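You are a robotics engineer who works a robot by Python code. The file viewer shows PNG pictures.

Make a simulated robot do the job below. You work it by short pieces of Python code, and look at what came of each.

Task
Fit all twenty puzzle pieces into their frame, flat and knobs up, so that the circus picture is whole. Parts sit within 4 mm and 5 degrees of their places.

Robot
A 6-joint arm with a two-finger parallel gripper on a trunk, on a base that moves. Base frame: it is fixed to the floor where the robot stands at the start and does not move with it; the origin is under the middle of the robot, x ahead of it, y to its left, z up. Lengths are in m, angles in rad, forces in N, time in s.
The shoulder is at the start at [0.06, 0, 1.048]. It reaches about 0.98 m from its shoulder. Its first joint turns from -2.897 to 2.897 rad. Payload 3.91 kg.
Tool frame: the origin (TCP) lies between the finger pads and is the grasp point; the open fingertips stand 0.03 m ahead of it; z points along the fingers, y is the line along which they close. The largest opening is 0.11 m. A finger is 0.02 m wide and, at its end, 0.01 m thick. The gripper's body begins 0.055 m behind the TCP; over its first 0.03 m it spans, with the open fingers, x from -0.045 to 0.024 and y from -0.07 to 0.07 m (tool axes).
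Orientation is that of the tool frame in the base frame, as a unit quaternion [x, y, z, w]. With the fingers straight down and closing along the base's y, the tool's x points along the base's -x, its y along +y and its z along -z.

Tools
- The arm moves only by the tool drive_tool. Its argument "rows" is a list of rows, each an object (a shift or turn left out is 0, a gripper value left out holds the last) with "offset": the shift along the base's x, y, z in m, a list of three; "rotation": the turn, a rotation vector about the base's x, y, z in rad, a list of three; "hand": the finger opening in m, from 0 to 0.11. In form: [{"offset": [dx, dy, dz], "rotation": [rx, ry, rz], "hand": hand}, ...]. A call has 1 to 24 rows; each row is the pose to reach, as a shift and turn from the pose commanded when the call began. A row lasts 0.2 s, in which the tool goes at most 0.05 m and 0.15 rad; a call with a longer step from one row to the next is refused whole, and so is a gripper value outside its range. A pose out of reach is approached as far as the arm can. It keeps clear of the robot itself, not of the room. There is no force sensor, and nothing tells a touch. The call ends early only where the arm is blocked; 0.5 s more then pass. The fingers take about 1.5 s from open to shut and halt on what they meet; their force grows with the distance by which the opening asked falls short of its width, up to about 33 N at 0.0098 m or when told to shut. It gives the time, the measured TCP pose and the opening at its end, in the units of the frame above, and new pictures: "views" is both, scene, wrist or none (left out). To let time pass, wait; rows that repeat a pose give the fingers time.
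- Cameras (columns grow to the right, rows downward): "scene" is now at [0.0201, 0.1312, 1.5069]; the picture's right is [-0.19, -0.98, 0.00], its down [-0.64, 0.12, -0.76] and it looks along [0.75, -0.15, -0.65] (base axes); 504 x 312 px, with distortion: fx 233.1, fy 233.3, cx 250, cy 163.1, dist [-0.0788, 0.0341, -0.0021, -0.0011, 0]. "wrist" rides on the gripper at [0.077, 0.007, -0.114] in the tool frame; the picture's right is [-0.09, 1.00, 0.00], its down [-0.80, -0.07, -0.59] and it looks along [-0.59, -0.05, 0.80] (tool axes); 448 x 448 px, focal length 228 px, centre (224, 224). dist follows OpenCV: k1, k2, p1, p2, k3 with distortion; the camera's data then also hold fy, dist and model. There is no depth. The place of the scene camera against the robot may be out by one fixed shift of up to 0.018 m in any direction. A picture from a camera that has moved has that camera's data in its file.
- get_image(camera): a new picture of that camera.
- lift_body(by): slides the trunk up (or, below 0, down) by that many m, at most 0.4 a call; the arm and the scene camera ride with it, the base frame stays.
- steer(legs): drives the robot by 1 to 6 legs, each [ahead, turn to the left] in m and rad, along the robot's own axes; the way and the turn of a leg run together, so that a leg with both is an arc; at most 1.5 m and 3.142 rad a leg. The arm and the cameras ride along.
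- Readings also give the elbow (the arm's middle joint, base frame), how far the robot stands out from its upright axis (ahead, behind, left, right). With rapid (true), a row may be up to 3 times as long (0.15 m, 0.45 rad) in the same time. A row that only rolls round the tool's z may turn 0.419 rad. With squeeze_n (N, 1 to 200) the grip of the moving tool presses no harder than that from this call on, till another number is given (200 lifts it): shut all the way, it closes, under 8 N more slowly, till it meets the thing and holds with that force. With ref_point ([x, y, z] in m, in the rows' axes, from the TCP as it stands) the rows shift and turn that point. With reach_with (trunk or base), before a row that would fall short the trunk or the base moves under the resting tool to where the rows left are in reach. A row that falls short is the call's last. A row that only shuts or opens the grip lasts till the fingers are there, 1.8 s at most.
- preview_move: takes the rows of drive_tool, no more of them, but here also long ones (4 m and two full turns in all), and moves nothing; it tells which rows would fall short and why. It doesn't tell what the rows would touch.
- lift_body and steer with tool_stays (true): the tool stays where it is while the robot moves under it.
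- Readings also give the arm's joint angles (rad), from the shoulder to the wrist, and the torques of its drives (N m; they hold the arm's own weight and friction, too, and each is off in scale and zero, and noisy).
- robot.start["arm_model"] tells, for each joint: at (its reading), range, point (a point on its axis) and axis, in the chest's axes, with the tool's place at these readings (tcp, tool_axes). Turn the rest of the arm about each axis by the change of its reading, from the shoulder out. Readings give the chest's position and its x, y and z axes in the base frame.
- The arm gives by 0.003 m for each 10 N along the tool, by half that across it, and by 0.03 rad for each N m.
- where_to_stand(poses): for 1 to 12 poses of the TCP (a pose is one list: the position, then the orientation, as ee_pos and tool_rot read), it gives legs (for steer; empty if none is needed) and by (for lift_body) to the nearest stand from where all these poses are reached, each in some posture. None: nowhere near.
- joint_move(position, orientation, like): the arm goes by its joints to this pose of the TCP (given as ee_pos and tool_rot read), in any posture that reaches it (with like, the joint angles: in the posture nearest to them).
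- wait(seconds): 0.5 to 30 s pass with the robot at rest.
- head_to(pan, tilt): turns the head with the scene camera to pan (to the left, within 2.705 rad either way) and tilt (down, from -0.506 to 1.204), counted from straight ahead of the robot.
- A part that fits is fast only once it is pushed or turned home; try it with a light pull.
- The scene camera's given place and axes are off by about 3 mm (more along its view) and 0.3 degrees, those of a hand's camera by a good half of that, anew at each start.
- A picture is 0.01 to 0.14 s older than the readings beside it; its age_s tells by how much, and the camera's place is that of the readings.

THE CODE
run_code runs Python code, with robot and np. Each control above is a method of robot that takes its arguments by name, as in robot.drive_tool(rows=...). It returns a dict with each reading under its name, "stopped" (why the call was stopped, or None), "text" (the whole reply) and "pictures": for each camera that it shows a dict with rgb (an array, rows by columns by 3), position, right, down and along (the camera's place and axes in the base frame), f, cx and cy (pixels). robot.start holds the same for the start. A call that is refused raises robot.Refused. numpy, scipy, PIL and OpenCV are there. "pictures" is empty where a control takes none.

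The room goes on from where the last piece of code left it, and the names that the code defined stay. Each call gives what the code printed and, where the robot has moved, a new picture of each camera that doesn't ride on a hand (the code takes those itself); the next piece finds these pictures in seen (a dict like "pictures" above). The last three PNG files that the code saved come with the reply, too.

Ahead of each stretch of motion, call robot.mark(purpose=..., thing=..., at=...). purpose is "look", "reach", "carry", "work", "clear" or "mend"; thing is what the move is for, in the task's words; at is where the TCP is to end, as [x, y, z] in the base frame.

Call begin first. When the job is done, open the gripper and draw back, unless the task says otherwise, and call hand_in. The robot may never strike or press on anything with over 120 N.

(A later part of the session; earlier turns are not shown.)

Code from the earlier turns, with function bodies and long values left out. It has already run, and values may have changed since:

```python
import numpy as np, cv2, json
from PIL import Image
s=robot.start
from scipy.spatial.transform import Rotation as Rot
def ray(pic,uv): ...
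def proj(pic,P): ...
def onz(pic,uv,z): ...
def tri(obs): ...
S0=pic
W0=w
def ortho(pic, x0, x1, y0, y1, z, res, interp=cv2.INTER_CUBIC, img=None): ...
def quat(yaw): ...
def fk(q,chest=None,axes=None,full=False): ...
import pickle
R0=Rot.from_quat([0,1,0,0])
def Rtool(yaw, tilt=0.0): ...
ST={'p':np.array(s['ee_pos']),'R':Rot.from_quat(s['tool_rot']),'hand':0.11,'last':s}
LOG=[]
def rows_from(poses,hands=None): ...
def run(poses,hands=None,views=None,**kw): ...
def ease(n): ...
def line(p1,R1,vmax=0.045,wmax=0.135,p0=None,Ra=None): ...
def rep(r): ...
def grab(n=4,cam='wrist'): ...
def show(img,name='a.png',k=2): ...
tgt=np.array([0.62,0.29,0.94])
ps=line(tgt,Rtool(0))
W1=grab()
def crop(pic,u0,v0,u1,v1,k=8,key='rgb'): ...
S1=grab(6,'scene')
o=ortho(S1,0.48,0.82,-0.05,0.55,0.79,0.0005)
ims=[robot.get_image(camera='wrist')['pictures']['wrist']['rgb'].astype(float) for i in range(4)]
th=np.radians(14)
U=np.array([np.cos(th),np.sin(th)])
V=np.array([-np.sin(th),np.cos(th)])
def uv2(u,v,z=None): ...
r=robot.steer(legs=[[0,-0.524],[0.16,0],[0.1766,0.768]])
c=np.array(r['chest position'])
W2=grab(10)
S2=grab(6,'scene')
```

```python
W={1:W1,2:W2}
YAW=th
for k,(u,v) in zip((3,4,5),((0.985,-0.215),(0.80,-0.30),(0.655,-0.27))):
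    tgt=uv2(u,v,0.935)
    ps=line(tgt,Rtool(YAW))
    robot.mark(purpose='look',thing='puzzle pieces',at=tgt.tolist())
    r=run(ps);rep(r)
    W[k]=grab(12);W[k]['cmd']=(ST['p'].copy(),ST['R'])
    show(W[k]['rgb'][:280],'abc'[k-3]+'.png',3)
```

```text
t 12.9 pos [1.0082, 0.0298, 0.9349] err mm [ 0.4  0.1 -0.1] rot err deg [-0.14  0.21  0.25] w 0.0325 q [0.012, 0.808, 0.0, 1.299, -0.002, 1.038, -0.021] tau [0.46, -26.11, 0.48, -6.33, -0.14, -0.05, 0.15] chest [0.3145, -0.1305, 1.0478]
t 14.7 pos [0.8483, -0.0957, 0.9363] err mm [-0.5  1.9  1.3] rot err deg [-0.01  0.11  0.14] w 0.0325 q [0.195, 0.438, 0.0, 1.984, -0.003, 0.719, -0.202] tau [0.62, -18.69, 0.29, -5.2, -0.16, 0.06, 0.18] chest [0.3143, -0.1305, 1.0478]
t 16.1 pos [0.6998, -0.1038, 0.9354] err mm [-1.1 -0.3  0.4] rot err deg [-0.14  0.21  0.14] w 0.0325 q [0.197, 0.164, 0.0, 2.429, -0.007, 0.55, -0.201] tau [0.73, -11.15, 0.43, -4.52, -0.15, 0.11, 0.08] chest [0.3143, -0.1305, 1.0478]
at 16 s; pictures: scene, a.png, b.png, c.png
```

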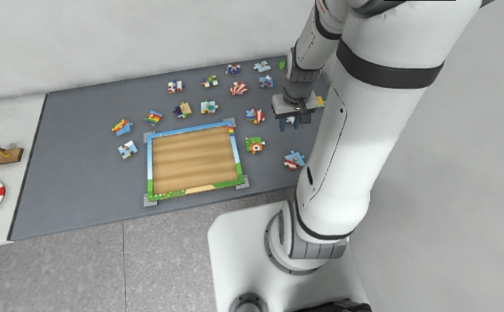

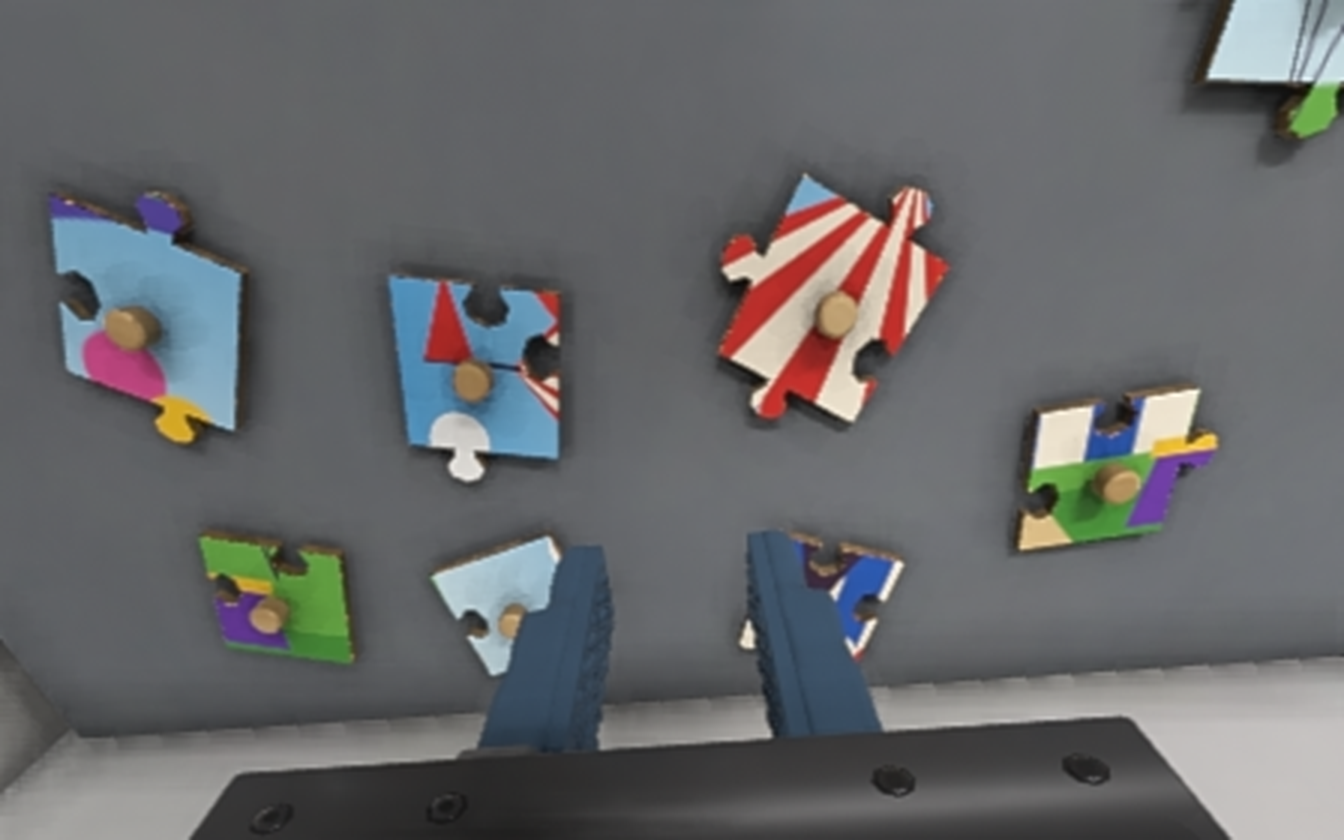

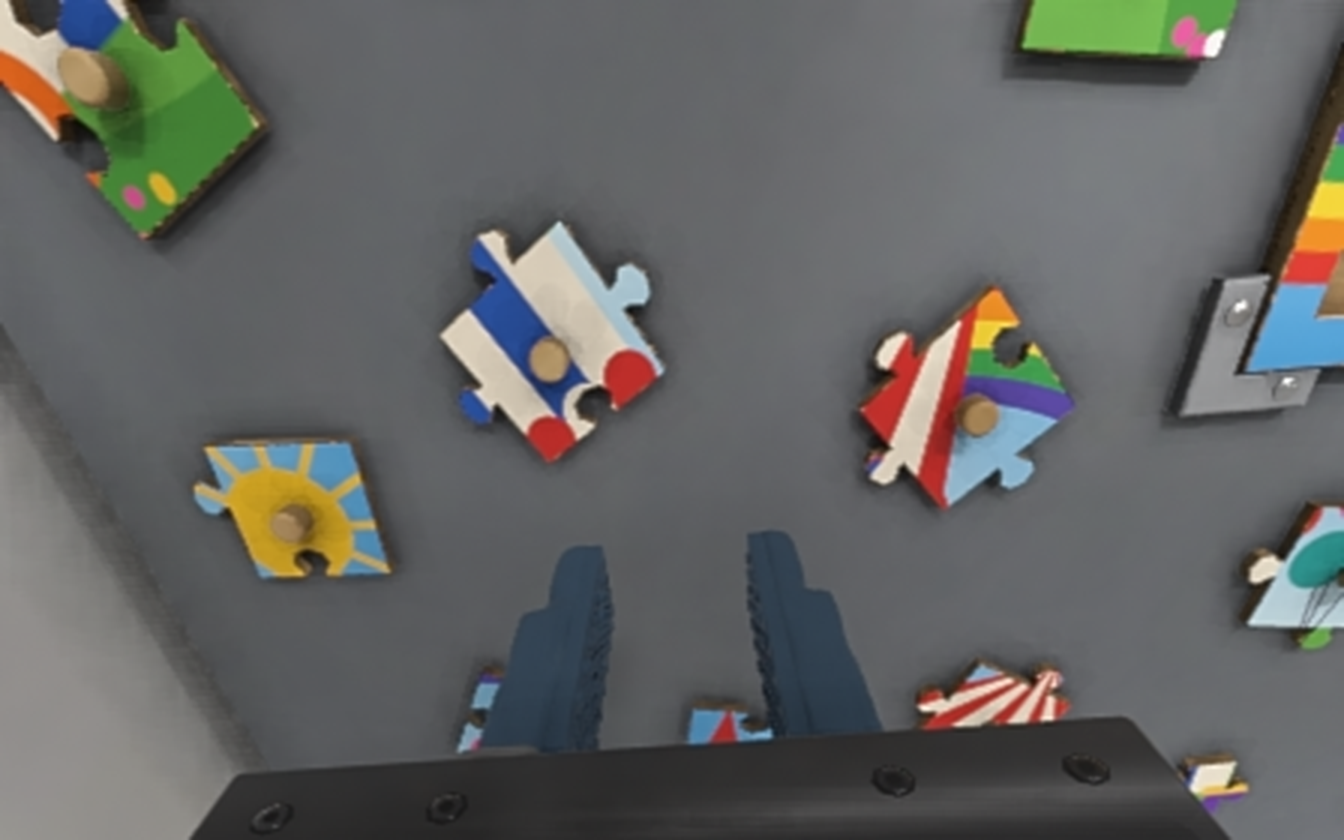

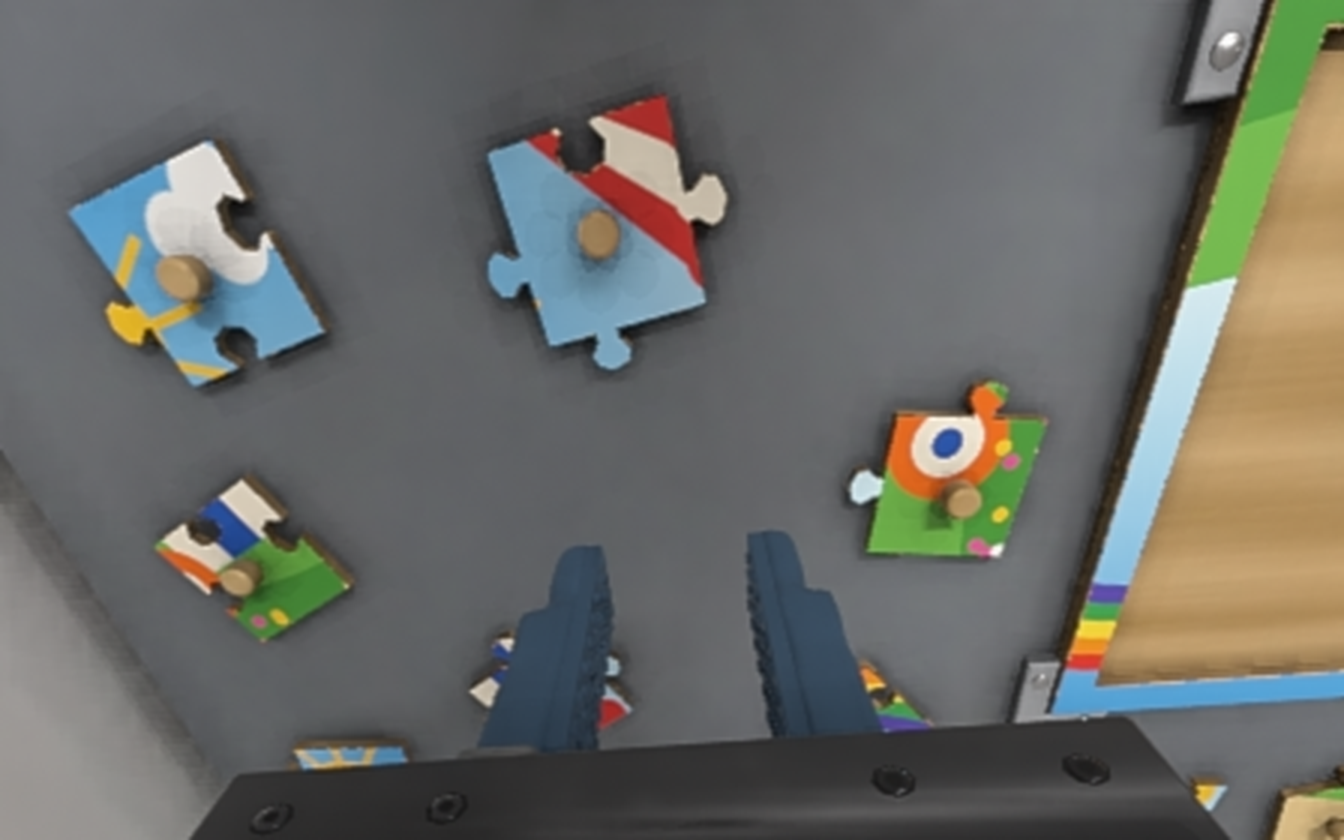

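```python
for k,p in W.items():
    Rt=Rot.from_quat(p['tool_rot']).as_matrix()
    Rc=np.stack([p['right'],p['down'],p['along']],1)
    print(k,(Rt.T@(p['position']-p['ee_pos'])).round(4),(Rt.T@Rc).T.round(4).tolist())
c3=lambda x,y:np.array([x,y])/3-.333
c25=lambda x,y:np.array([x,y])/2.5-.3
for nm,o in [('p8 c',[(W[3],c3(806,175)),(W[2],c25(34,449))]),('p8 c2',[(W[3],c3(850,422)),(W[2],c25(150,565))]),('p8 knob',[(W[3],c3(838,315)),(W[2],c25(80,520))]),
 ('p6 knob',[(W[3],c3(1121,485)),(W[2],c25(322,602))]),('p6 c',[(W[3],c3(1199,391)),(W[2],c25(359,548))]),('p6 c',[(W[3],c3(1020,548)),(W[2],c25(306,627))]),
 ('p16 c',[(W[4],c3(258,122)),(W[5],c3(350,588))]),('p16 c',[(W[4],c3(140,236)),(W[5],c3(262,640))]),('p16 knob',[(W[4],c3(85,77)),(W[5],c3(236,580))]),
 ('frame outer c',[(W[4],c3(1248,371)),(W[5],c3(1052,714))]),('frame inner c',[(W[4],c3(1318,314)),(W[5],c3(1098,685))]),('p19',[(W[4],c3(1022,49)),(W[5],c3(867,551))])]:
    X,e=tri(o);print(nm,X.round(4),e)
pickle.dump((W,S0,S1,S2),open('surv.pkl','wb'))
```

```text
1 [ 0.0767  0.0057 -0.1115] [[-0.0879, 0.9961, -0.0005], [-0.8007, -0.0709, -0.5949], [-0.5927, -0.0519, 0.8038]]
2 [ 0.0763  0.0061 -0.1133] [[-0.0846, 0.9964, -0.0009], [-0.801, -0.0686, -0.5948], [-0.5927, -0.0497, 0.8039]]
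3 [ 0.0772  0.0057 -0.1128] [[-0.0892, 0.996, -0.0009], [-0.8001, -0.0721, -0.5956], [-0.5932, -0.0524, 0.8034]]
4 [ 0.0771  0.0058 -0.1129] [[-0.0865, 0.9962, 0.0012], [-0.7999, -0.0688, -0.5961], [-0.5938, -0.0525, 0.8029]]
5 [ 0.0762  0.0068 -0.1126] [[-0.0861, 0.9962, 0.0016], [-0.7993, -0.0682, -0.597], [-0.5946, -0.0527, 0.8023]]
p8 c [0.9282 0.0552 0.8011] [array([0.21, 0.97]), array([-0.51, -0.56])]
p8 c2 [0.9942 0.0901 0.7996] [array([0.14, 0.57]), array([-0.24, -0.42])]
p8 knob [0.9602 0.0726 0.8114] [array([-0.01,  0.02]), array([-0.01, -0.03])]
p6 knob [0.9961 0.1871 0.8131] [array([-0.04, -0.03]), array([-0.01, -0.01])]
p6 c [0.9649 0.2052 0.8005] [array([0.09, 0.58]), array([-0.19, -0.44])]
p6 c [1.0295 0.1706 0.8006] [array([-0.06, -0.14]), array([0.01, 0.08])]
p16 c [ 0.7809 -0.224   0.8055] [array([0.76, 0.12]), array([-0.47,  0.05])]
p16 c [ 0.8149 -0.2655  0.8033] [array([0.9 , 0.07]), array([-0.56,  0.11])]
p16 knob [ 0.7782 -0.2624  0.8149] [array([0.26, 0.06]), array([-0.13,  0.02])]
frame outer c [0.7958 0.0874 0.8067] [array([-0.51, -0.09]), array([0.31, 0.13])]
frame inner c [0.7769 0.0991 0.8064] [array([-0.  ,  0.02]), array([-0.02, -0.02])]
p19 [ 0.7326 -0.0213  0.8026] [array([-0.37, -0.01]), array([0.23, 0.05])]
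at 16 s; pictures: none, as the robot has not moved
```

```python
for k in (3,4,5):
    p=W[k];Rt=p['cmd'][1].as_matrix();Rc=np.stack([p['right'],p['down'],p['along']],1)
    print(k,(Rt.T@(p['position']-p['cmd'][0])).round(4),(Rt.T@Rc).T.round(4).tolist())
def patch(pic,c,ang,half,res,z,key='rgb',interp=cv2.INTER_CUBIC):
    # image up = direction ang (base), left = ang+90
    n=int(round(2*half/res));g=(np.arange(n)+.5)*res-half
    A,B=np.meshgrid(-g,-g,indexing='ij')
    e1=np.array([np.cos(ang),np.sin(ang)]);e2=np.array([-e1[1],e1[0]])
    XY=c[:2]+A.reshape(-1,1)*e1+B.reshape(-1,1)*e2
    uv=proj(pic,np.c_[XY,np.full(len(XY),z)]).reshape(n,n,2).astype(np.float32)
    return cv2.remap(pic[key],uv[...,0],uv[...,1],interp)
knobpx={0:(1,(376,234)),1:(1,(357.7,175)),2:(2,c25(789,284)),3:(2,c25(503,349)),4:(2,c25(583,582)),5:(2,c25(271,349)),6:(3,c3(1121,485)),8:(3,c3(838,315)),10:(3,c3(471,381)),11:(3,c3(265,616)),12:(3,c3(126,330)),9:(3,c3(510,622)),
13:(4,c3(979,416)),14:(4,c3(547,359)),15:(4,c3(288,524)),16:(5,c3(236,580)),17:(5,c3(179,277)),18:(5,c3(598,235)),19:(5,c3(963,502))}
KN={i:onz(W[k],uv,0.813)[0] for i,(k,uv) in knobpx.items()};VIEW={i:k for i,(k,uv) in knobpx.items()}
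KN[7]=np.array([1.07,0.10,0.813]);VIEW[7]=3
tiles=[]
for i in range(20):
    print(i,KN[i].round(4),(KN[i][:2]@U).round(3),(KN[i][:2]@V).round(3))
    t=patch(W[VIEW[i]],KN[i],th,0.05,0.00033333,0.801).copy();cv2.putText(t,str(i),(5,25),0,0.9,(255,255,255),2);tiles.append(t)
Image.fromarray(np.vstack([np.hstack(tiles[r*5:r*5+5]) for r in range(4)])).save('a.png')
S3=grab(8,'scene')
ex=[patch(W[2],KN[0],th,0.05,0.00033333,0.801),patch(W[2],KN[7],th,0.05,0.00033333,0.801),patch(W[2],KN[9],th,0.05,0.00033333,0.801)]+[patch(S3,KN[i],th,0.05,0.00033333,0.801) for i in (0,7,9)]
Image.fromarray(np.vstack([np.hstack(ex[:3]),np.hstack(ex[3:])])).save('b.png')
```

```text
3 [ 0.0763  0.0055 -0.113 ] [[-0.0849, 0.9964, 0.001], [-0.8029, -0.0677, -0.5923], [-0.5901, -0.0511, 0.8058]]
4 [ 0.077   0.0075 -0.1144] [[-0.0842, 0.9964, 0.0011], [-0.8013, -0.067, -0.5945], [-0.5924, -0.0509, 0.8041]]
5 [ 0.0768  0.0068 -0.1133] [[-0.0837, 0.9964, 0.0035], [-0.802, -0.0654, -0.5937], [-0.5914, -0.0525, 0.8047]]
0 [0.7559 0.4812 0.813 ] 0.85 0.284
1 [0.6659 0.4347 0.813 ] 0.751 0.261
2 [0.8048 0.3802 0.813 ] 0.873 0.174
3 [0.8455 0.2735 0.813 ] 0.887 0.061
4 [0.9611 0.327  0.813 ] 1.012 0.085
5 [0.8596 0.1796 0.813 ] 0.878 -0.034
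6 [0.9962 0.1872 0.813 ] 1.012 -0.059
7 [1.07  0.1   0.813] 1.062 -0.162
8 [0.96   0.0722 0.813 ] 0.949 -0.162
9 [ 1.0882 -0.0252  0.813 ] 1.05 -0.288
10 [ 0.9974 -0.0395  0.813 ] 0.958 -0.28
11 [ 1.1011 -0.1224  0.813 ] 1.039 -0.385
12 [ 0.9993 -0.1454  0.813 ] 0.934 -0.383
13 [0.8225 0.003  0.813 ] 0.799 -0.196
14 [ 0.8278 -0.1411  0.813 ] 0.769 -0.337
15 [ 0.9001 -0.2328  0.813 ] 0.817 -0.444
16 [ 0.7794 -0.2634  0.813 ] 0.693 -0.444
17 [ 0.6746 -0.2583  0.813 ] 0.592 -0.414
18 [ 0.6439 -0.1353  0.813 ] 0.592 -0.287
19 [0.7038 0.0022 0.813 ] 0.683 -0.168
at 16 s; pictures: a.png, b.png
```

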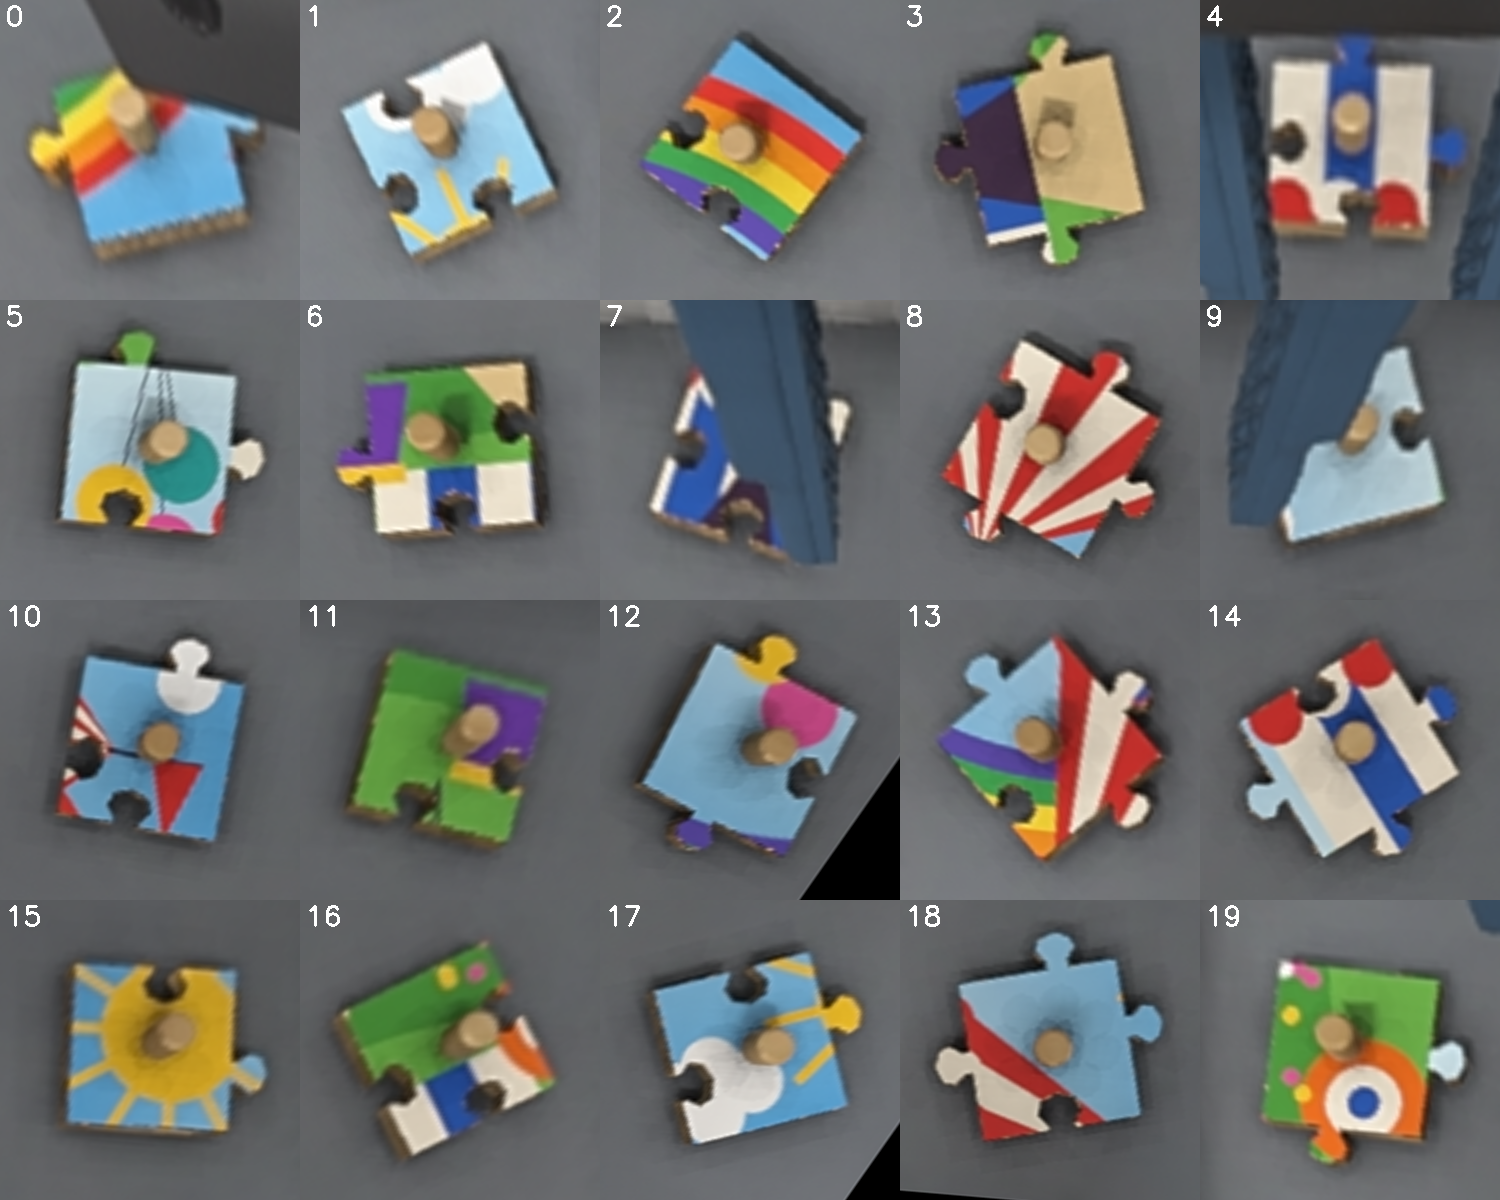

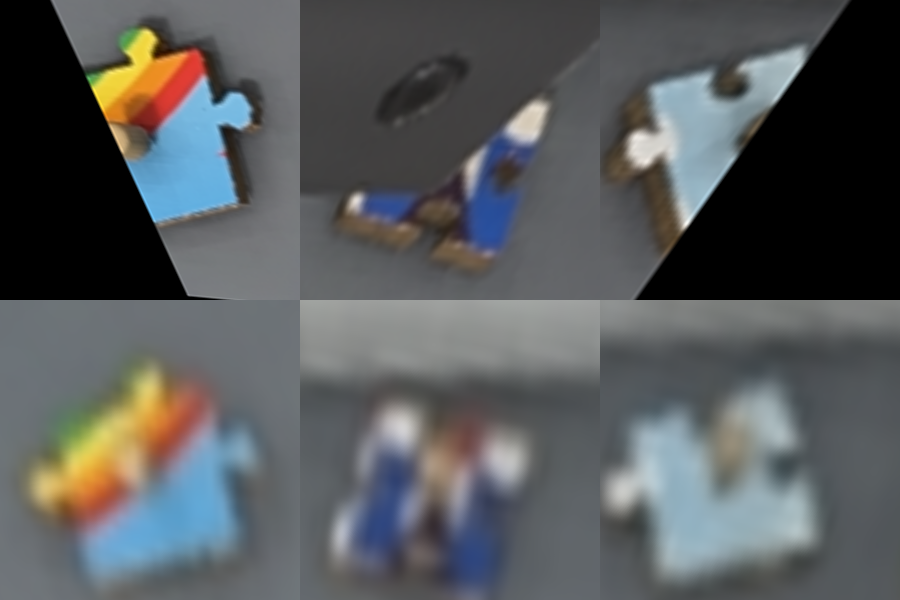

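```python
GRID=[[15,17,10,0,2],[1,18,8,13,12],[9,14,7,4,5],[19,16,3,6,11]]
UP0={15:89,17:193,10:-100,0:193,2:-38,1:205,18:-81,8:150,13:135,12:152,9:103,14:32,7:-18,4:180,5:175,19:-96,16:207,3:101,6:183,11:165}
CP={0:(150,145),1:(150,150),2:(152,149),3:(150,150),4:(152,144),5:(146,149),6:(150,148),7:(150,160),8:(152,148),9:(150,148),10:(151,148),11:(151,146),12:(148,151),13:(151,146),14:(150,149),15:(153,147),16:(147,148),17:(150,149),18:(150,149),19:(152,151)}
POSE={}
for i in range(20):
    # knob base centre from knob top
    c=KN[i][:2].copy()
    POSE[i]=np.array([c[0],c[1],th+np.radians(UP0[i])])
W[5].update({k:v for k,v in grab(40).items() if k in('rgb','rgbf')})
rows_=[]
for row in GRID:
    rows_.append(np.hstack([patch(W[VIEW[i]],POSE[i],POSE[i][2],0.0425,0.0003,0.801) for i in row]))
Image.fromarray(np.vstack(rows_)).save('a.png')
Image.fromarray(np.hstack([patch(W[5],POSE[i],POSE[i][2],0.0425,0.0001,0.801) for i in (18,17)])).save('b.png')
```

```text
at 16 s; pictures: a.png, b.png
```

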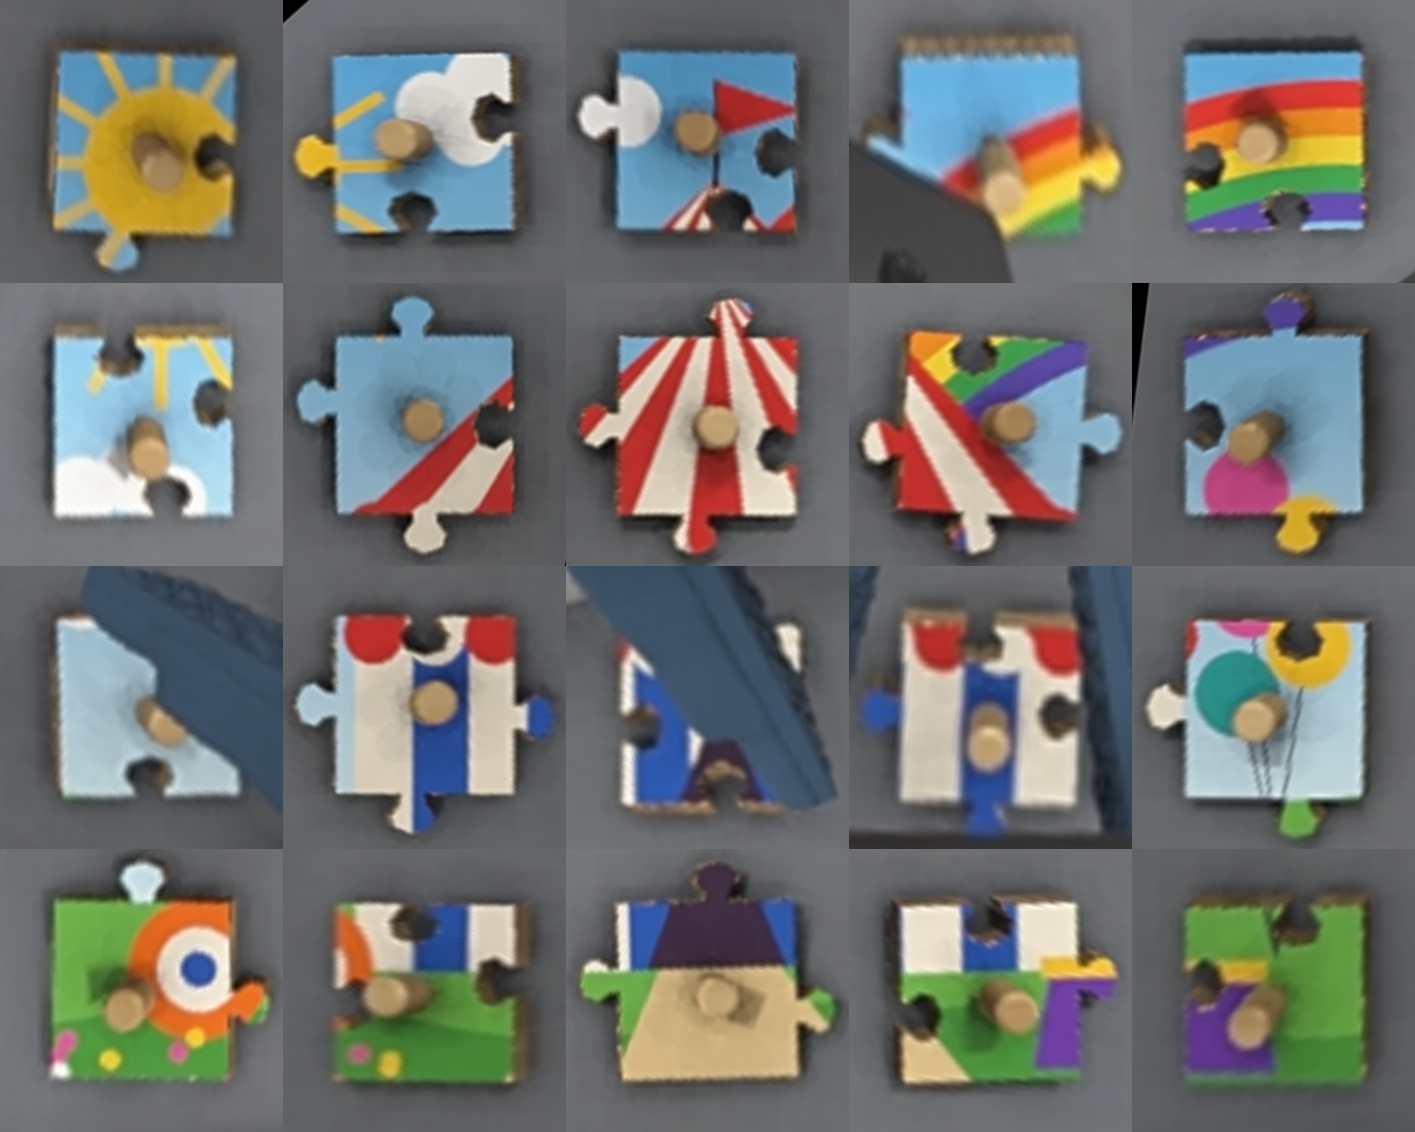

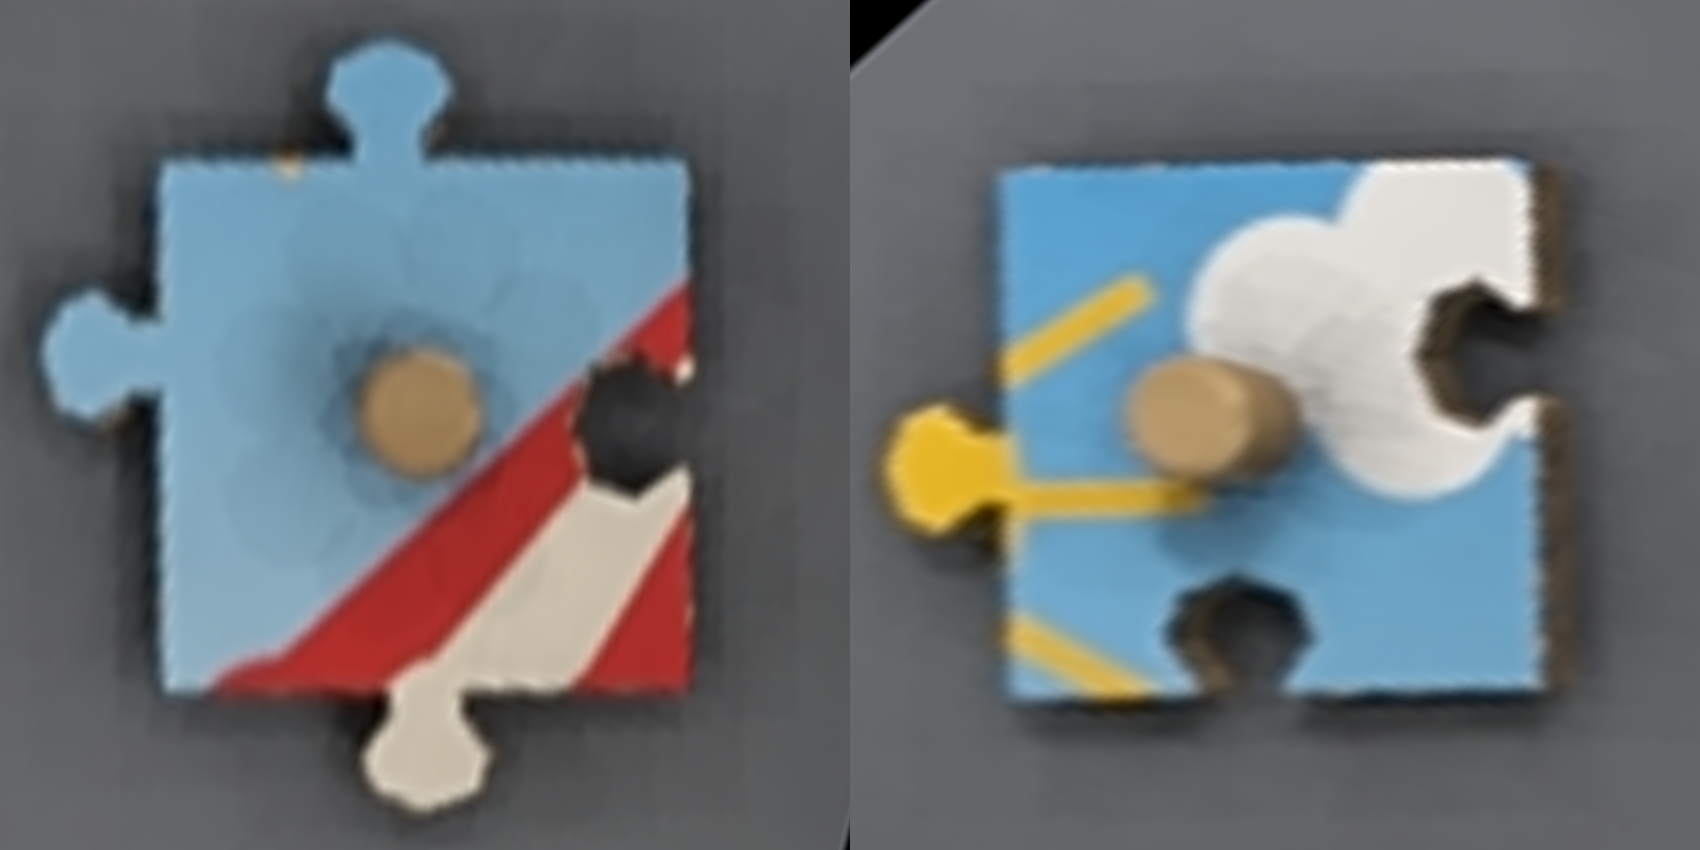

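```python
lib=r'''
import numpy as np, cv2
from scipy.optimize import least_squares
from scipy.ndimage import gaussian_filter1d, map_coordinates
from scipy.spatial.transform import Rotation as Rot
GRID=[[15,17,10,0,2],[1,18,8,13,12],[9,14,7,4,5],[19,16,3,6,11]]
RC={GRID[r][c]:(r,c) for r in range(4) for c in range(5)}
# joints between rows: (owner: +1 upper piece has the tab, -1 lower), offset index
HJ=[[(1,-2),(-1,-1),(-1,2),(1,-2),(-1,1)],[(-1,2),(1,0),(1,-1),(1,-1),(1,2)],[(-1,0),(1,-1),(-1,1),(1,0),(1,2)]]
# joints between columns: (+1 left piece has the tab)
VJ=[[(-1,-1),(-1,2),(-1,-1),(1,-2)],[(-1,2),(-1,0),(-1,-2),(1,0)],[(-1,0),(1,-1),(-1,0),(-1,0)],[(1,-1),(-1,1),(1,-2),(1,1)]]
SH=dict(a=26.5,step=3.6,tab=np.array([[3.4,0],[3.4,2.8],[6.4,6.8],[4.6,10.4],[0,12.0]]),blank=np.array([[4.3,0],[4.3,1.6],[7.3,6.0],[5.2,10.2],[0,12.1]]))
def sides(i):
    r,c=RC[i]
    top=(0,0) if r==0 else (-HJ[r-1][c][0],HJ[r-1][c][1])
    bot=(0,0) if r==3 else HJ[r][c]
    lef=(0,0) if c==0 else (-VJ[r][c-1][0],VJ[r][c-1][1])
    rig=(0,0) if c==4 else VJ[r][c]
    return bot,rig,top,lef
def outline(i,sh=None):
    # CCW polygon, X picture right, Y picture up, metres
    sh=sh or SH;a=sh['a'];P=[]
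    for (t,k),n,sg in zip(sides(i),[(0,-1),(1,0),(0,1),(-1,0)],(1,1,-1,-1)):
        n=np.array(n,float);d=np.array([-n[1],n[0]])
        P.append(a*n-a*d)
        if t:
            h=sh['tab'] if t>0 else sh['blank'];s0=sg*k*sh['step']
            for w,e in h: P.append((a+t*e)*n+(s0-w)*d)
            for w,e in h[-2::-1]: P.append((a+t*e)*n+(s0+w)*d)
    return np.array(P)/1000
def samples(poly,ds=0.001,margin=0.0008,closed=True):
    S=[];N=[];I=[]
    for j in range(len(poly) if closed else len(poly)-1):
        a=poly[j];b=poly[(j+1)%len(poly)];L=np.linalg.norm(b-a);d=(b-a)/L
        m=min(margin*(1.6 if L>0.008 else 1),L/2)
        n=max(1,int((L-2*m)/ds)+1)
        for t in (np.linspace(m,L-m,n) if n>1 else [L/2]):
            S.append(a+d*t);N.append([d[1],-d[0]]);I.append((j,t/L))
    return np.array(S),np.array(N),np.array(I)
F=228.4;C0=224.0
def pj(Pc): return Pc[...,:2]/Pc[...,2:]*F+C0
def camT(pic):
    R=np.stack([pic['right'],pic['down'],pic['along']],1);u,_,vt=np.linalg.svd(R)
    T=np.eye(4);T[:3,:3]=u@vt;T[:3,3]=pic['position'];return T
def mkT(R,p):
    T=np.eye(4);T[:3,:3]=R.as_matrix() if hasattr(R,'as_matrix') else R;T[:3,3]=p;return T
def flatT(x,y,up,z): return mkT(Rot.from_euler('z',up-np.pi/2),[x,y,z])
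def tf(T,P):
    P=np.asarray(P,float)
    if P.shape[-1]==2: return P@T[:3,:2].T+T[:3,3]
    return P@T[:3,:3].T+T[:3,3]
inv=np.linalg.inv
def find_edges(img,uv,nv,win=2.0,mask=None,along=True):
    # uv: model points (px), nv: unit normals (px); returns offset along nv and strength
    ts=np.arange(-win-1.5,win+1.51,0.2)
    tv=np.stack([-nv[:,1],nv[:,0]],1)
    prof=0
    for o in ((-0.6,0,0.6) if along else (0,)):
        pts=(uv[:,None]+ts[None,:,None]*nv[:,None]+o*tv[:,None]).astype(np.float32)
        prof=prof+cv2.remap(img,pts[...,0],pts[...,1],cv2.INTER_CUBIC,borderMode=cv2.BORDER_REPLICATE)
    prof=prof/(3 if along else 1)
    g=gaussian_filter1d(prof,2.0,axis=1,order=1,mode='nearest')/0.2
    m=np.linalg.norm(g,axis=2)
    w=np.exp(-0.5*(ts/win)**2)*(np.abs(ts)<=win)
    pk=np.zeros_like(m,bool);pk[:,1:-1]=(m[:,1:-1]>=m[:,:-2])&(m[:,1:-1]>m[:,2:])
    sc=m*w*pk;j=np.clip(sc.argmax(1),1,len(ts)-2);ar=np.arange(len(uv))
    a,b,c=m[ar,j-1],m[ar,j],m[ar,j+1]
    off=ts[j]+0.2*0.5*(a-c)/np.minimum(a-2*b+c,-1e-6)
    st=np.where(sc.max(1)>0,b,0)
    ok=(uv>2).all(1)&(uv<445).all(1)
    if mask is not None:
        q=np.clip(uv.round().astype(int),0,447);ok&=~mask[q[:,1],q[:,0]]
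    return np.clip(off,-win-1,win+1),st*ok
def img_pts(Tco,S,N):
    uv=pj(tf(Tco,S));T=np.stack([-N[:,1],N[:,0]],1)
    if S.shape[1]==3: T=np.c_[T,np.zeros(len(T))];N=np.c_[N,np.zeros(len(N))]
    t=pj(tf(Tco,S+1e-4*T))-uv;t/=np.linalg.norm(t,axis=1,keepdims=True)
    n=np.stack([t[:,1],-t[:,0]],1);sg=np.sign(((pj(tf(Tco,S+1e-4*N))-uv)*n).sum(1))
    return uv,n*sg[:,None]
'''
open('lib.py','w').write(lib);exec(lib)
# gripper mask for the hand camera
st=np.stack([W[k]['rgbf'] for k in (1,2,3,4,5)])
Image.fromarray(np.hstack([crop(W[3],150,165,300,260,6),])).save('a.png')
Image.fromarray(crop(W[1],150,165,300,260,8)).save('b.png')
```

```text
at 16 s; pictures: a.png, b.png
```

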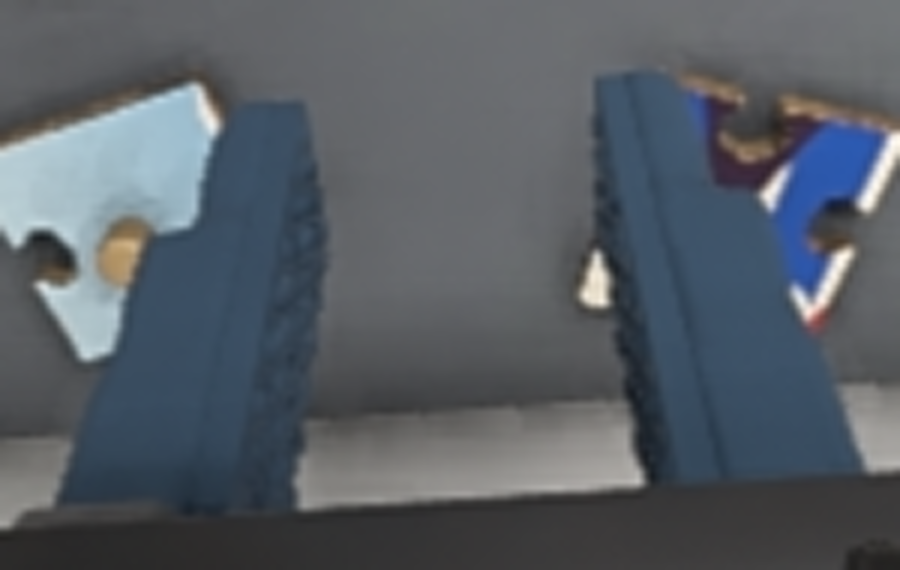

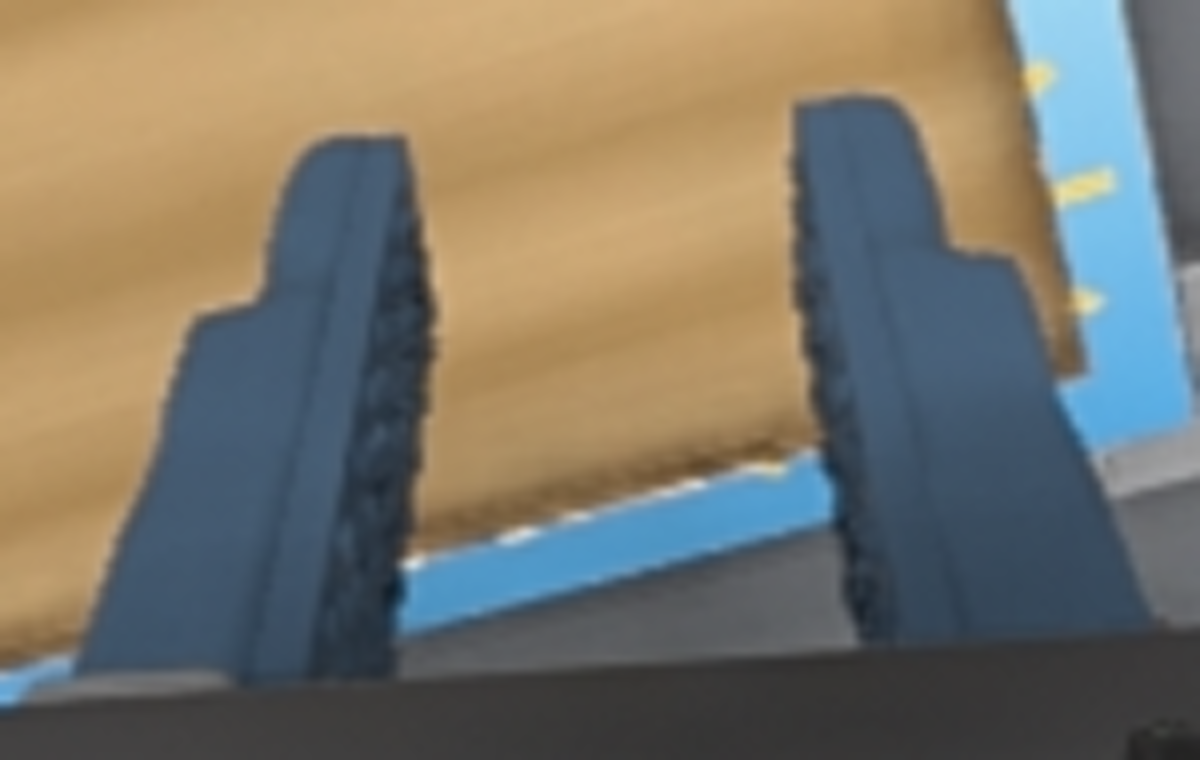

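```python
Ts=[inv(mkT(Rot.from_quat(p['tool_rot']),p['ee_pos']))@camT(p) for p in list(W.values())]+[inv(mkT(Rot.from_quat(s['tool_rot']),s['ee_pos']))@camT(W0)]
TC=mkT(Rot.from_matrix([t[:3,:3] for t in Ts]).mean(),np.mean([t[:3,3] for t in Ts],0));print(TC.round(4))
print(pj(tf(inv(TC),np.array([[0.01,-0.01625,0.03],[0.01,0.01625,0.03],[-0.01,-0.01625,0.03],[-0.01,0.01625,0.03],[0.01,-0.055,0.03],[0.01,0.055,0.03]]))))
Image.fromarray(np.hstack([crop(W0,120,175,170,225,12),crop(W0,295,160,345,210,12)])).save('b.png')
def back_x(uv,x):
    d=np.c_[(np.array(uv,float)-C0)/F,np.ones(len(uv))]@TC[:3,:3].T
    return TC[:3,3]+d*((x-TC[0,3])/d[:,0])[:,None]
sil=np.array([(795,103),(885,97),(912,120),(947,248),(1012,260),(1155,625),(405,136),(325,137),(292,170),(262,298),(195,320),(75,672)])/8+[149.56,164.56]
print(back_x(sil,0.01).round(4))
print(back_x(np.array([(197,648),(937,597),(124,748),(1025,702),(135,765),(1010,718),(0,940),(1120,870)])/2.5-.3,0.024).round(4))
```

```text
[[-0.0872 -0.8004 -0.5931  0.0765]
 [ 0.9962 -0.07   -0.0519  0.0059]
 [ 0.     -0.5953  0.8035 -0.1126]
 [ 0.      0.      0.      1.    ]]
[[200.04238127 179.69037091]
 [247.95321714 175.81702253]
 [204.12719646 204.72421787]
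 [248.6430413  201.3841232 ]
 [144.26201878 184.19993066]
 [306.47243686 171.08604005]]
[[ 0.01    0.0167  0.0274]
 [ 0.01    0.0241  0.0272]
 [ 0.01    0.0257  0.0226]
 [ 0.01    0.0253  0.0018]
 [ 0.01    0.0294 -0.0005]
 [ 0.01    0.0299 -0.0393]
 [ 0.01   -0.0159  0.0271]
 [ 0.01   -0.0228  0.0281]
 [ 0.01   -0.0248  0.0224]
 [ 0.01   -0.0243  0.0021]
 [ 0.01   -0.0288 -0.0003]
 [ 0.01   -0.029  -0.0374]]
[[ 0.024  -0.0496 -0.0559]
 [ 0.024   0.0509 -0.0553]
 [ 0.024  -0.0498 -0.0721]
 [ 0.024   0.051  -0.0726]
 [ 0.024  -0.047  -0.0745]
 [ 0.024   0.0483 -0.0745]
 [ 0.024  -0.0485 -0.092 ]
 [ 0.024   0.0478 -0.0899]]
at 16 s; pictures: b.png
```

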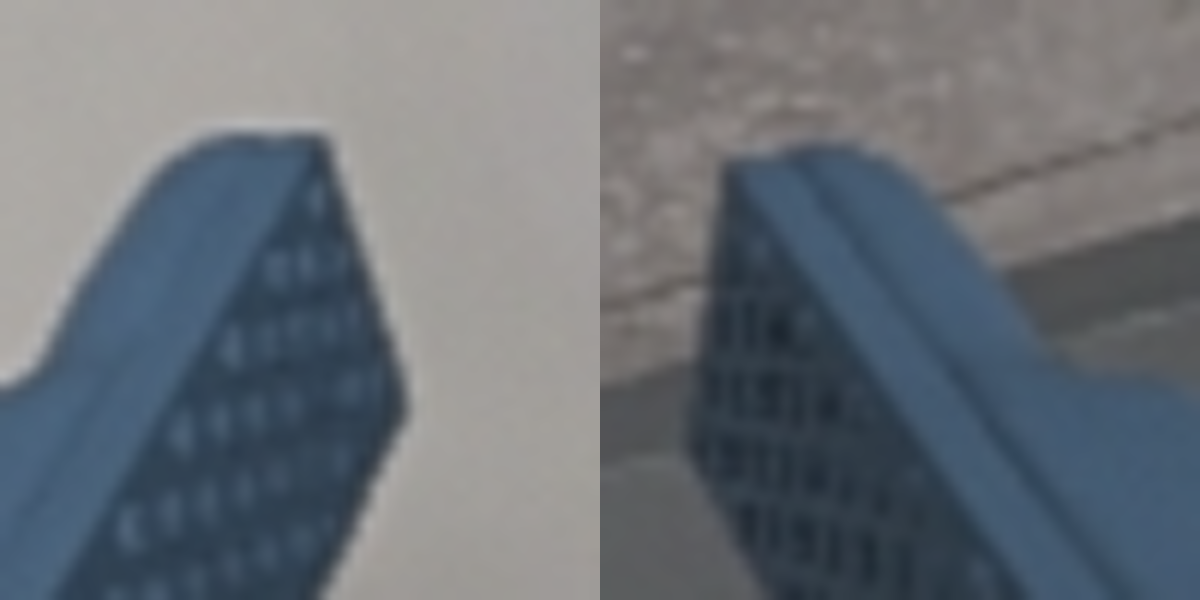

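```python
lib2=r'''
def grip_mask(w,grow=2):
    m=np.zeros((448,448),np.uint8)
    cv2.fillPoly(m,[np.array([(78,258),(375,238),(411,281),(447,340),(447,447),(0,447),(0,372),(48,299)],np.int32)],1)
    Ti=inv(TCF)
    for sg in (-1,1):
        for (z0,z1,t) in ((0.0,0.0285,0.0095),(-0.056,0.002,0.0135)):
            P=np.array([[x,sg*(w/2+y),z] for x in(-0.0095,0.0102) for y in(0,t) for z in(z0,z1)]);P[:,1]+=0.0004
            h=cv2.convexHull((pj(tf(Ti,P))*16).astype(np.int32));cv2.fillConvexPoly(m,h,1,8,4)
    if grow: m=cv2.dilate(m,np.ones((2*grow+1,2*grow+1),np.uint8))
    return m>0
def dT(x): return mkT(Rot.from_rotvec(x[3:6]),x[:3])
KH=0.0135;KR=0.0062
def knob_mask(Tco,m=None):
    a=np.linspace(0,2*np.pi,16,endpoint=False)
    P=np.vstack([np.c_[(KR+.001)*np.cos(a),(KR+.001)*np.sin(a),np.full(16,z)] for z in(0,KH+.001)])
    m=np.zeros((448,448),np.uint8) if m is None else m.astype(np.uint8)
    Pc=tf(Tco,P)
    if Pc[:,2].min()>0.02: cv2.fillConvexPoly(m,cv2.convexHull(np.clip(pj(Pc),-2000,2000).astype(np.int32)),1)
    return m>0
def fit_edges(img,Tco,S,N,mask,free,wins=(3,2,1.5,1.2),prior=None,minst=6):
    # free: indices into (tx,ty,tz,rx,ry,rz) in the object frame; also an edge bias in px
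    free=list(free);T0=Tco.copy();x=np.zeros(len(free)+1)
    def Tof(x):
        f=np.zeros(6);f[free]=x[:-1]*np.array([1e-3]*3+[1e-2]*3)[free];return T0@dT(f)
    for win in wins:
        uv,nv=img_pts(Tof(x),S,N)
        off,st=find_edges(img,uv+x[-1]*nv,nv,win,mask)
        ok=st>minst
        if ok.sum()<12: return None
        E=(uv+(off+x[-1])[:,None]*nv)[ok];n=nv[ok];Sk=S[ok];wt=np.minimum(st[ok]/25,1)
        def res(x):
            r=(((pj(tf(Tof(x),Sk))-E)*n).sum(1)+x[-1])*wt
            return r
        pr=np.r_[np.zeros(len(free)) if prior is None else prior,2.0]
        def rho(x):
            r=res(x);c=0.25*max(win,1.2)
            return np.r_[np.sign(r)*c*np.sqrt(np.log1p((r/c)**2)),x*pr]
        sol=least_squares(rho,x,method='lm');x=sol.x
    r=res(x)/wt
    cov=np.linalg.pinv(sol.jac.T@sol.jac)*0.3**2*2
    return dict(T=Tof(x),bias=x[-1],n=int(ok.sum()),inl=float((np.abs(r)<0.6).mean()),mad=float(np.median(np.abs(r))),E=E,nv=n,ok=ok,wt=wt,r=r,sd=np.sqrt(np.diag(cov)))
def overlay(img,items,box=None,k=6):
    if box is None:
        al=np.vstack([x[0] for x in items]);box=(max(0,int(al[:,0].min())-8),max(0,int(al[:,1].min())-8),min(448,int(al[:,0].max())+9),min(448,int(al[:,1].max())+9))
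    u0,v0,u1,v1=box
    im=cv2.resize(np.clip(img[v0:v1,u0:u1],0,255).astype(np.uint8),None,fx=k,fy=k,interpolation=cv2.INTER_CUBIC)
    for pts,col,mode in items:
        q=((np.clip(pts,-1000,1500)-[u0,v0]+.5)*k-.5)
        if mode=='poly': cv2.polylines(im,[(q*16).astype(np.int32)],True,col,1,cv2.LINE_AA,4)
        else:
            for a in q: cv2.circle(im,(int(round(a[0])),int(round(a[1]))),1,col,-1)
    return im
def xya(T): return np.array([T[0,3],T[1,3],np.arctan2(T[1,1],T[0,1])])
def wrap(a): return (a+np.pi)%(2*np.pi)-np.pi
'''
open('lib2.py','w').write(lib2);exec(lib2)
TCF=TC.copy()
ZT=0.801
def coarse(img,Tco,S,N,mask,rng=0.006,arng=6,n=7):
    # search in the piece plane for the strongest outline
    g=cv2.GaussianBlur(img,(0,0),0.9)
    gx=cv2.Sobel(g,cv2.CV_32F,1,0)/8;gy=cv2.Sobel(g,cv2.CV_32F,0,1)/8
    gx[mask]=0;gy[mask]=0
    uv0,nv=img_pts(Tco,S,N);best=(-1,None)
    gs=np.linspace(-rng,rng,2*n+1);DX,DY=[a.ravel() for a in np.meshgrid(gs,gs)]
    for a in np.radians(np.arange(-arng,arng+.1,1.5)):
        Sr=S@np.array([[np.cos(a),np.sin(a)],[-np.sin(a),np.cos(a)]])
        P=Sr[None]+np.stack([DX,DY],1)[:,None]
        uv=pj(tf(Tco,P)).astype(np.float32)
        d=cv2.remap(gx,uv[...,0],uv[...,1],cv2.INTER_LINEAR)*nv[None,:,0,None]+cv2.remap(gy,uv[...,0],uv[...,1],cv2.INTER_LINEAR)*nv[None,:,1,None]
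        sc=np.minimum(np.linalg.norm(d,axis=2),45).sum(1)-0.3*d.mean(2).sum(1)
        j=sc.argmax()
        if sc[j]>best[0]: best=(sc[j],np.array([DX[j],DY[j],0,0,0,a]))
    return Tco@dT(best[1])
FIT={}
def survey_fit(k,i,crs=True):
    p=W[k];Tc=camT(p);S,N,I=samples(outline(i));m=grip_mask(p['width'])
    Tco=inv(Tc)@flatT(*POSE[i],ZT)
    uv=pj(tf(Tco,S));q=np.clip(uv.round().astype(int),0,447)
    vis=((uv>2).all(1)&(uv<445).all(1)&~m[q[:,1],q[:,0]]).mean()
    if vis<0.35 or tf(Tco,S)[:,2].min()<0.05: return None
    m=knob_mask(Tco,m)
    if crs: Tco=coarse(p['rgbf'],Tco,S,N,m)
    f=fit_edges(p['rgbf'],Tco,S,N,m,(0,1,5),wins=(2,1.5,1.2))
    if f: f['I']=I[f['ok']];f['vis']=vis
    return f
tiles=[]
for i in range(20):
    for k in (1,2,3,4,5):
        f=survey_fit(k,i)
        if f is None: continue
        FIT[k,i]=f;q=xya(camT(W[k])@f['T'])
        print(i,k,'vis %.2f n %d inl %.2f mad %.2f bias %.2f'%(f['vis'],f['n'],f['inl'],f['mad'],f['bias']),((q-POSE[i])[:2]*1000).round(1),np.degrees(q[2]-th).round(2))
        t=overlay(W[k]['rgbf'],[(pj(tf(f['T'],outline(i))),(255,0,255),'poly')],k=4);c=np.zeros((300,300,3),np.uint8);t=t[:300,:300];c[:t.shape[0],:t.shape[1]]=t;cv2.putText(c,f'{i}/{k}',(5,20),0,0.7,(255,255,0),2);tiles.append(c)
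while len(tiles)%6: tiles.append(np.zeros((300,300,3),np.uint8))
Image.fromarray(np.vstack([np.hstack(tiles[r:r+6]) for r in range(0,len(tiles),6)])).save('a.png')
```

```text
0 1 vis 0.66 n 158 inl 0.99 mad 0.10 bias 0.03 [0.8 0.6] -166.2
0 2 vis 0.59 n 146 inl 0.97 mad 0.15 bias 0.05 [1.  3.2] -165.96
1 1 vis 1.00 n 243 inl 0.99 mad 0.11 bias 0.03 [0.2 0.8] -155.02
2 2 vis 1.00 n 235 inl 0.93 mad 0.13 bias 0.03 [-0.1 -0.1] -37.32
3 2 vis 1.00 n 255 inl 0.91 mad 0.12 bias -0.02 [-0.1  0.1] 102.44
3 5 vis 0.49 n 119 inl 0.92 mad 0.09 bias 0.08 [-1.3 -0.4] 103.19
4 2 vis 0.82 n 219 inl 0.94 mad 0.14 bias -0.03 [2.  0.4] -181.73
5 2 vis 1.00 n 251 inl 0.98 mad 0.10 bias 0.00 [0.6 0.5] -185.69
5 4 vis 0.52 n 129 inl 0.98 mad 0.11 bias 0.21 [-0.7  1.2] -186.0
6 2 vis 1.00 n 234 inl 0.90 mad 0.13 bias -0.08 [0.8 0.7] -175.8
6 3 vis 1.00 n 244 inl 0.96 mad 0.13 bias -0.09 [ 0.6 -0. ] -175.79
7 2 vis 0.42 n 122 inl 0.85 mad 0.15 bias -0.07 [-1.7 -0.2] -17.94
7 3 vis 0.40 n 111 inl 0.95 mad 0.12 bias -0.10 [-2.  -0.6] -17.42
8 2 vis 1.00 n 264 inl 0.93 mad 0.11 bias 0.10 [0.5 0.9] 149.47
8 3 vis 1.00 n 264 inl 0.94 mad 0.15 bias 0.12 [ 0.4 -0.1] 149.64
8 4 vis 0.46 n 117 inl 0.95 mad 0.18 bias 0.18 [0.1 0.8] 149.48
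9 2 vis 0.48 n 127 inl 1.00 mad 0.08 bias 0.11 [1.3 2.2] 104.4
9 3 vis 0.48 n 117 inl 1.00 mad 0.09 bias -0.05 [1.6 0.9] 104.11
10 3 vis 1.00 n 244 inl 0.93 mad 0.12 bias -0.01 [ 0.5 -0.1] -100.62
11 3 vis 1.00 n 234 inl 0.95 mad 0.16 bias -0.03 [1.3 0.1] 165.2
12 3 vis 1.00 n 247 inl 0.94 mad 0.14 bias -0.04 [ 0.1 -0.1] 152.62
13 1 vis 0.38 n 101 inl 0.94 mad 0.13 bias -0.00 [ 0.5 -2.1] 131.44
13 4 vis 1.00 n 268 inl 0.95 mad 0.14 bias 0.16 [0.7 0.5] 130.9
14 4 vis 1.00 n 269 inl 0.99 mad 0.12 bias 0.17 [0.6 0.5] 31.84
15 4 vis 1.00 n 237 inl 1.00 mad 0.12 bias 0.07 [ 1.2 -0.2] 87.08
16 4 vis 0.65 n 160 inl 0.84 mad 0.24 bias 0.05 [-0.8 -0.5] -153.66
16 5 vis 1.00 n 240 inl 0.97 mad 0.13 bias 0.01 [0.4 0.5] -153.78
17 5 vis 1.00 n 252 inl 0.99 mad 0.09 bias -0.00 [ 0.6 -0.2] -165.95
18 5 vis 1.00 n 267 inl 0.96 mad 0.15 bias 0.02 [0.  0.1] -80.7
19 1 vis 0.75 n 164 inl 0.97 mad 0.13 bias 0.09 [-0.8 -2.3] -97.0
19 5 vis 1.00 n 233 inl 0.97 mad 0.14 bias 0.00 [ 0.1 -0.1] -96.86
at 16 s; pictures: a.png
```

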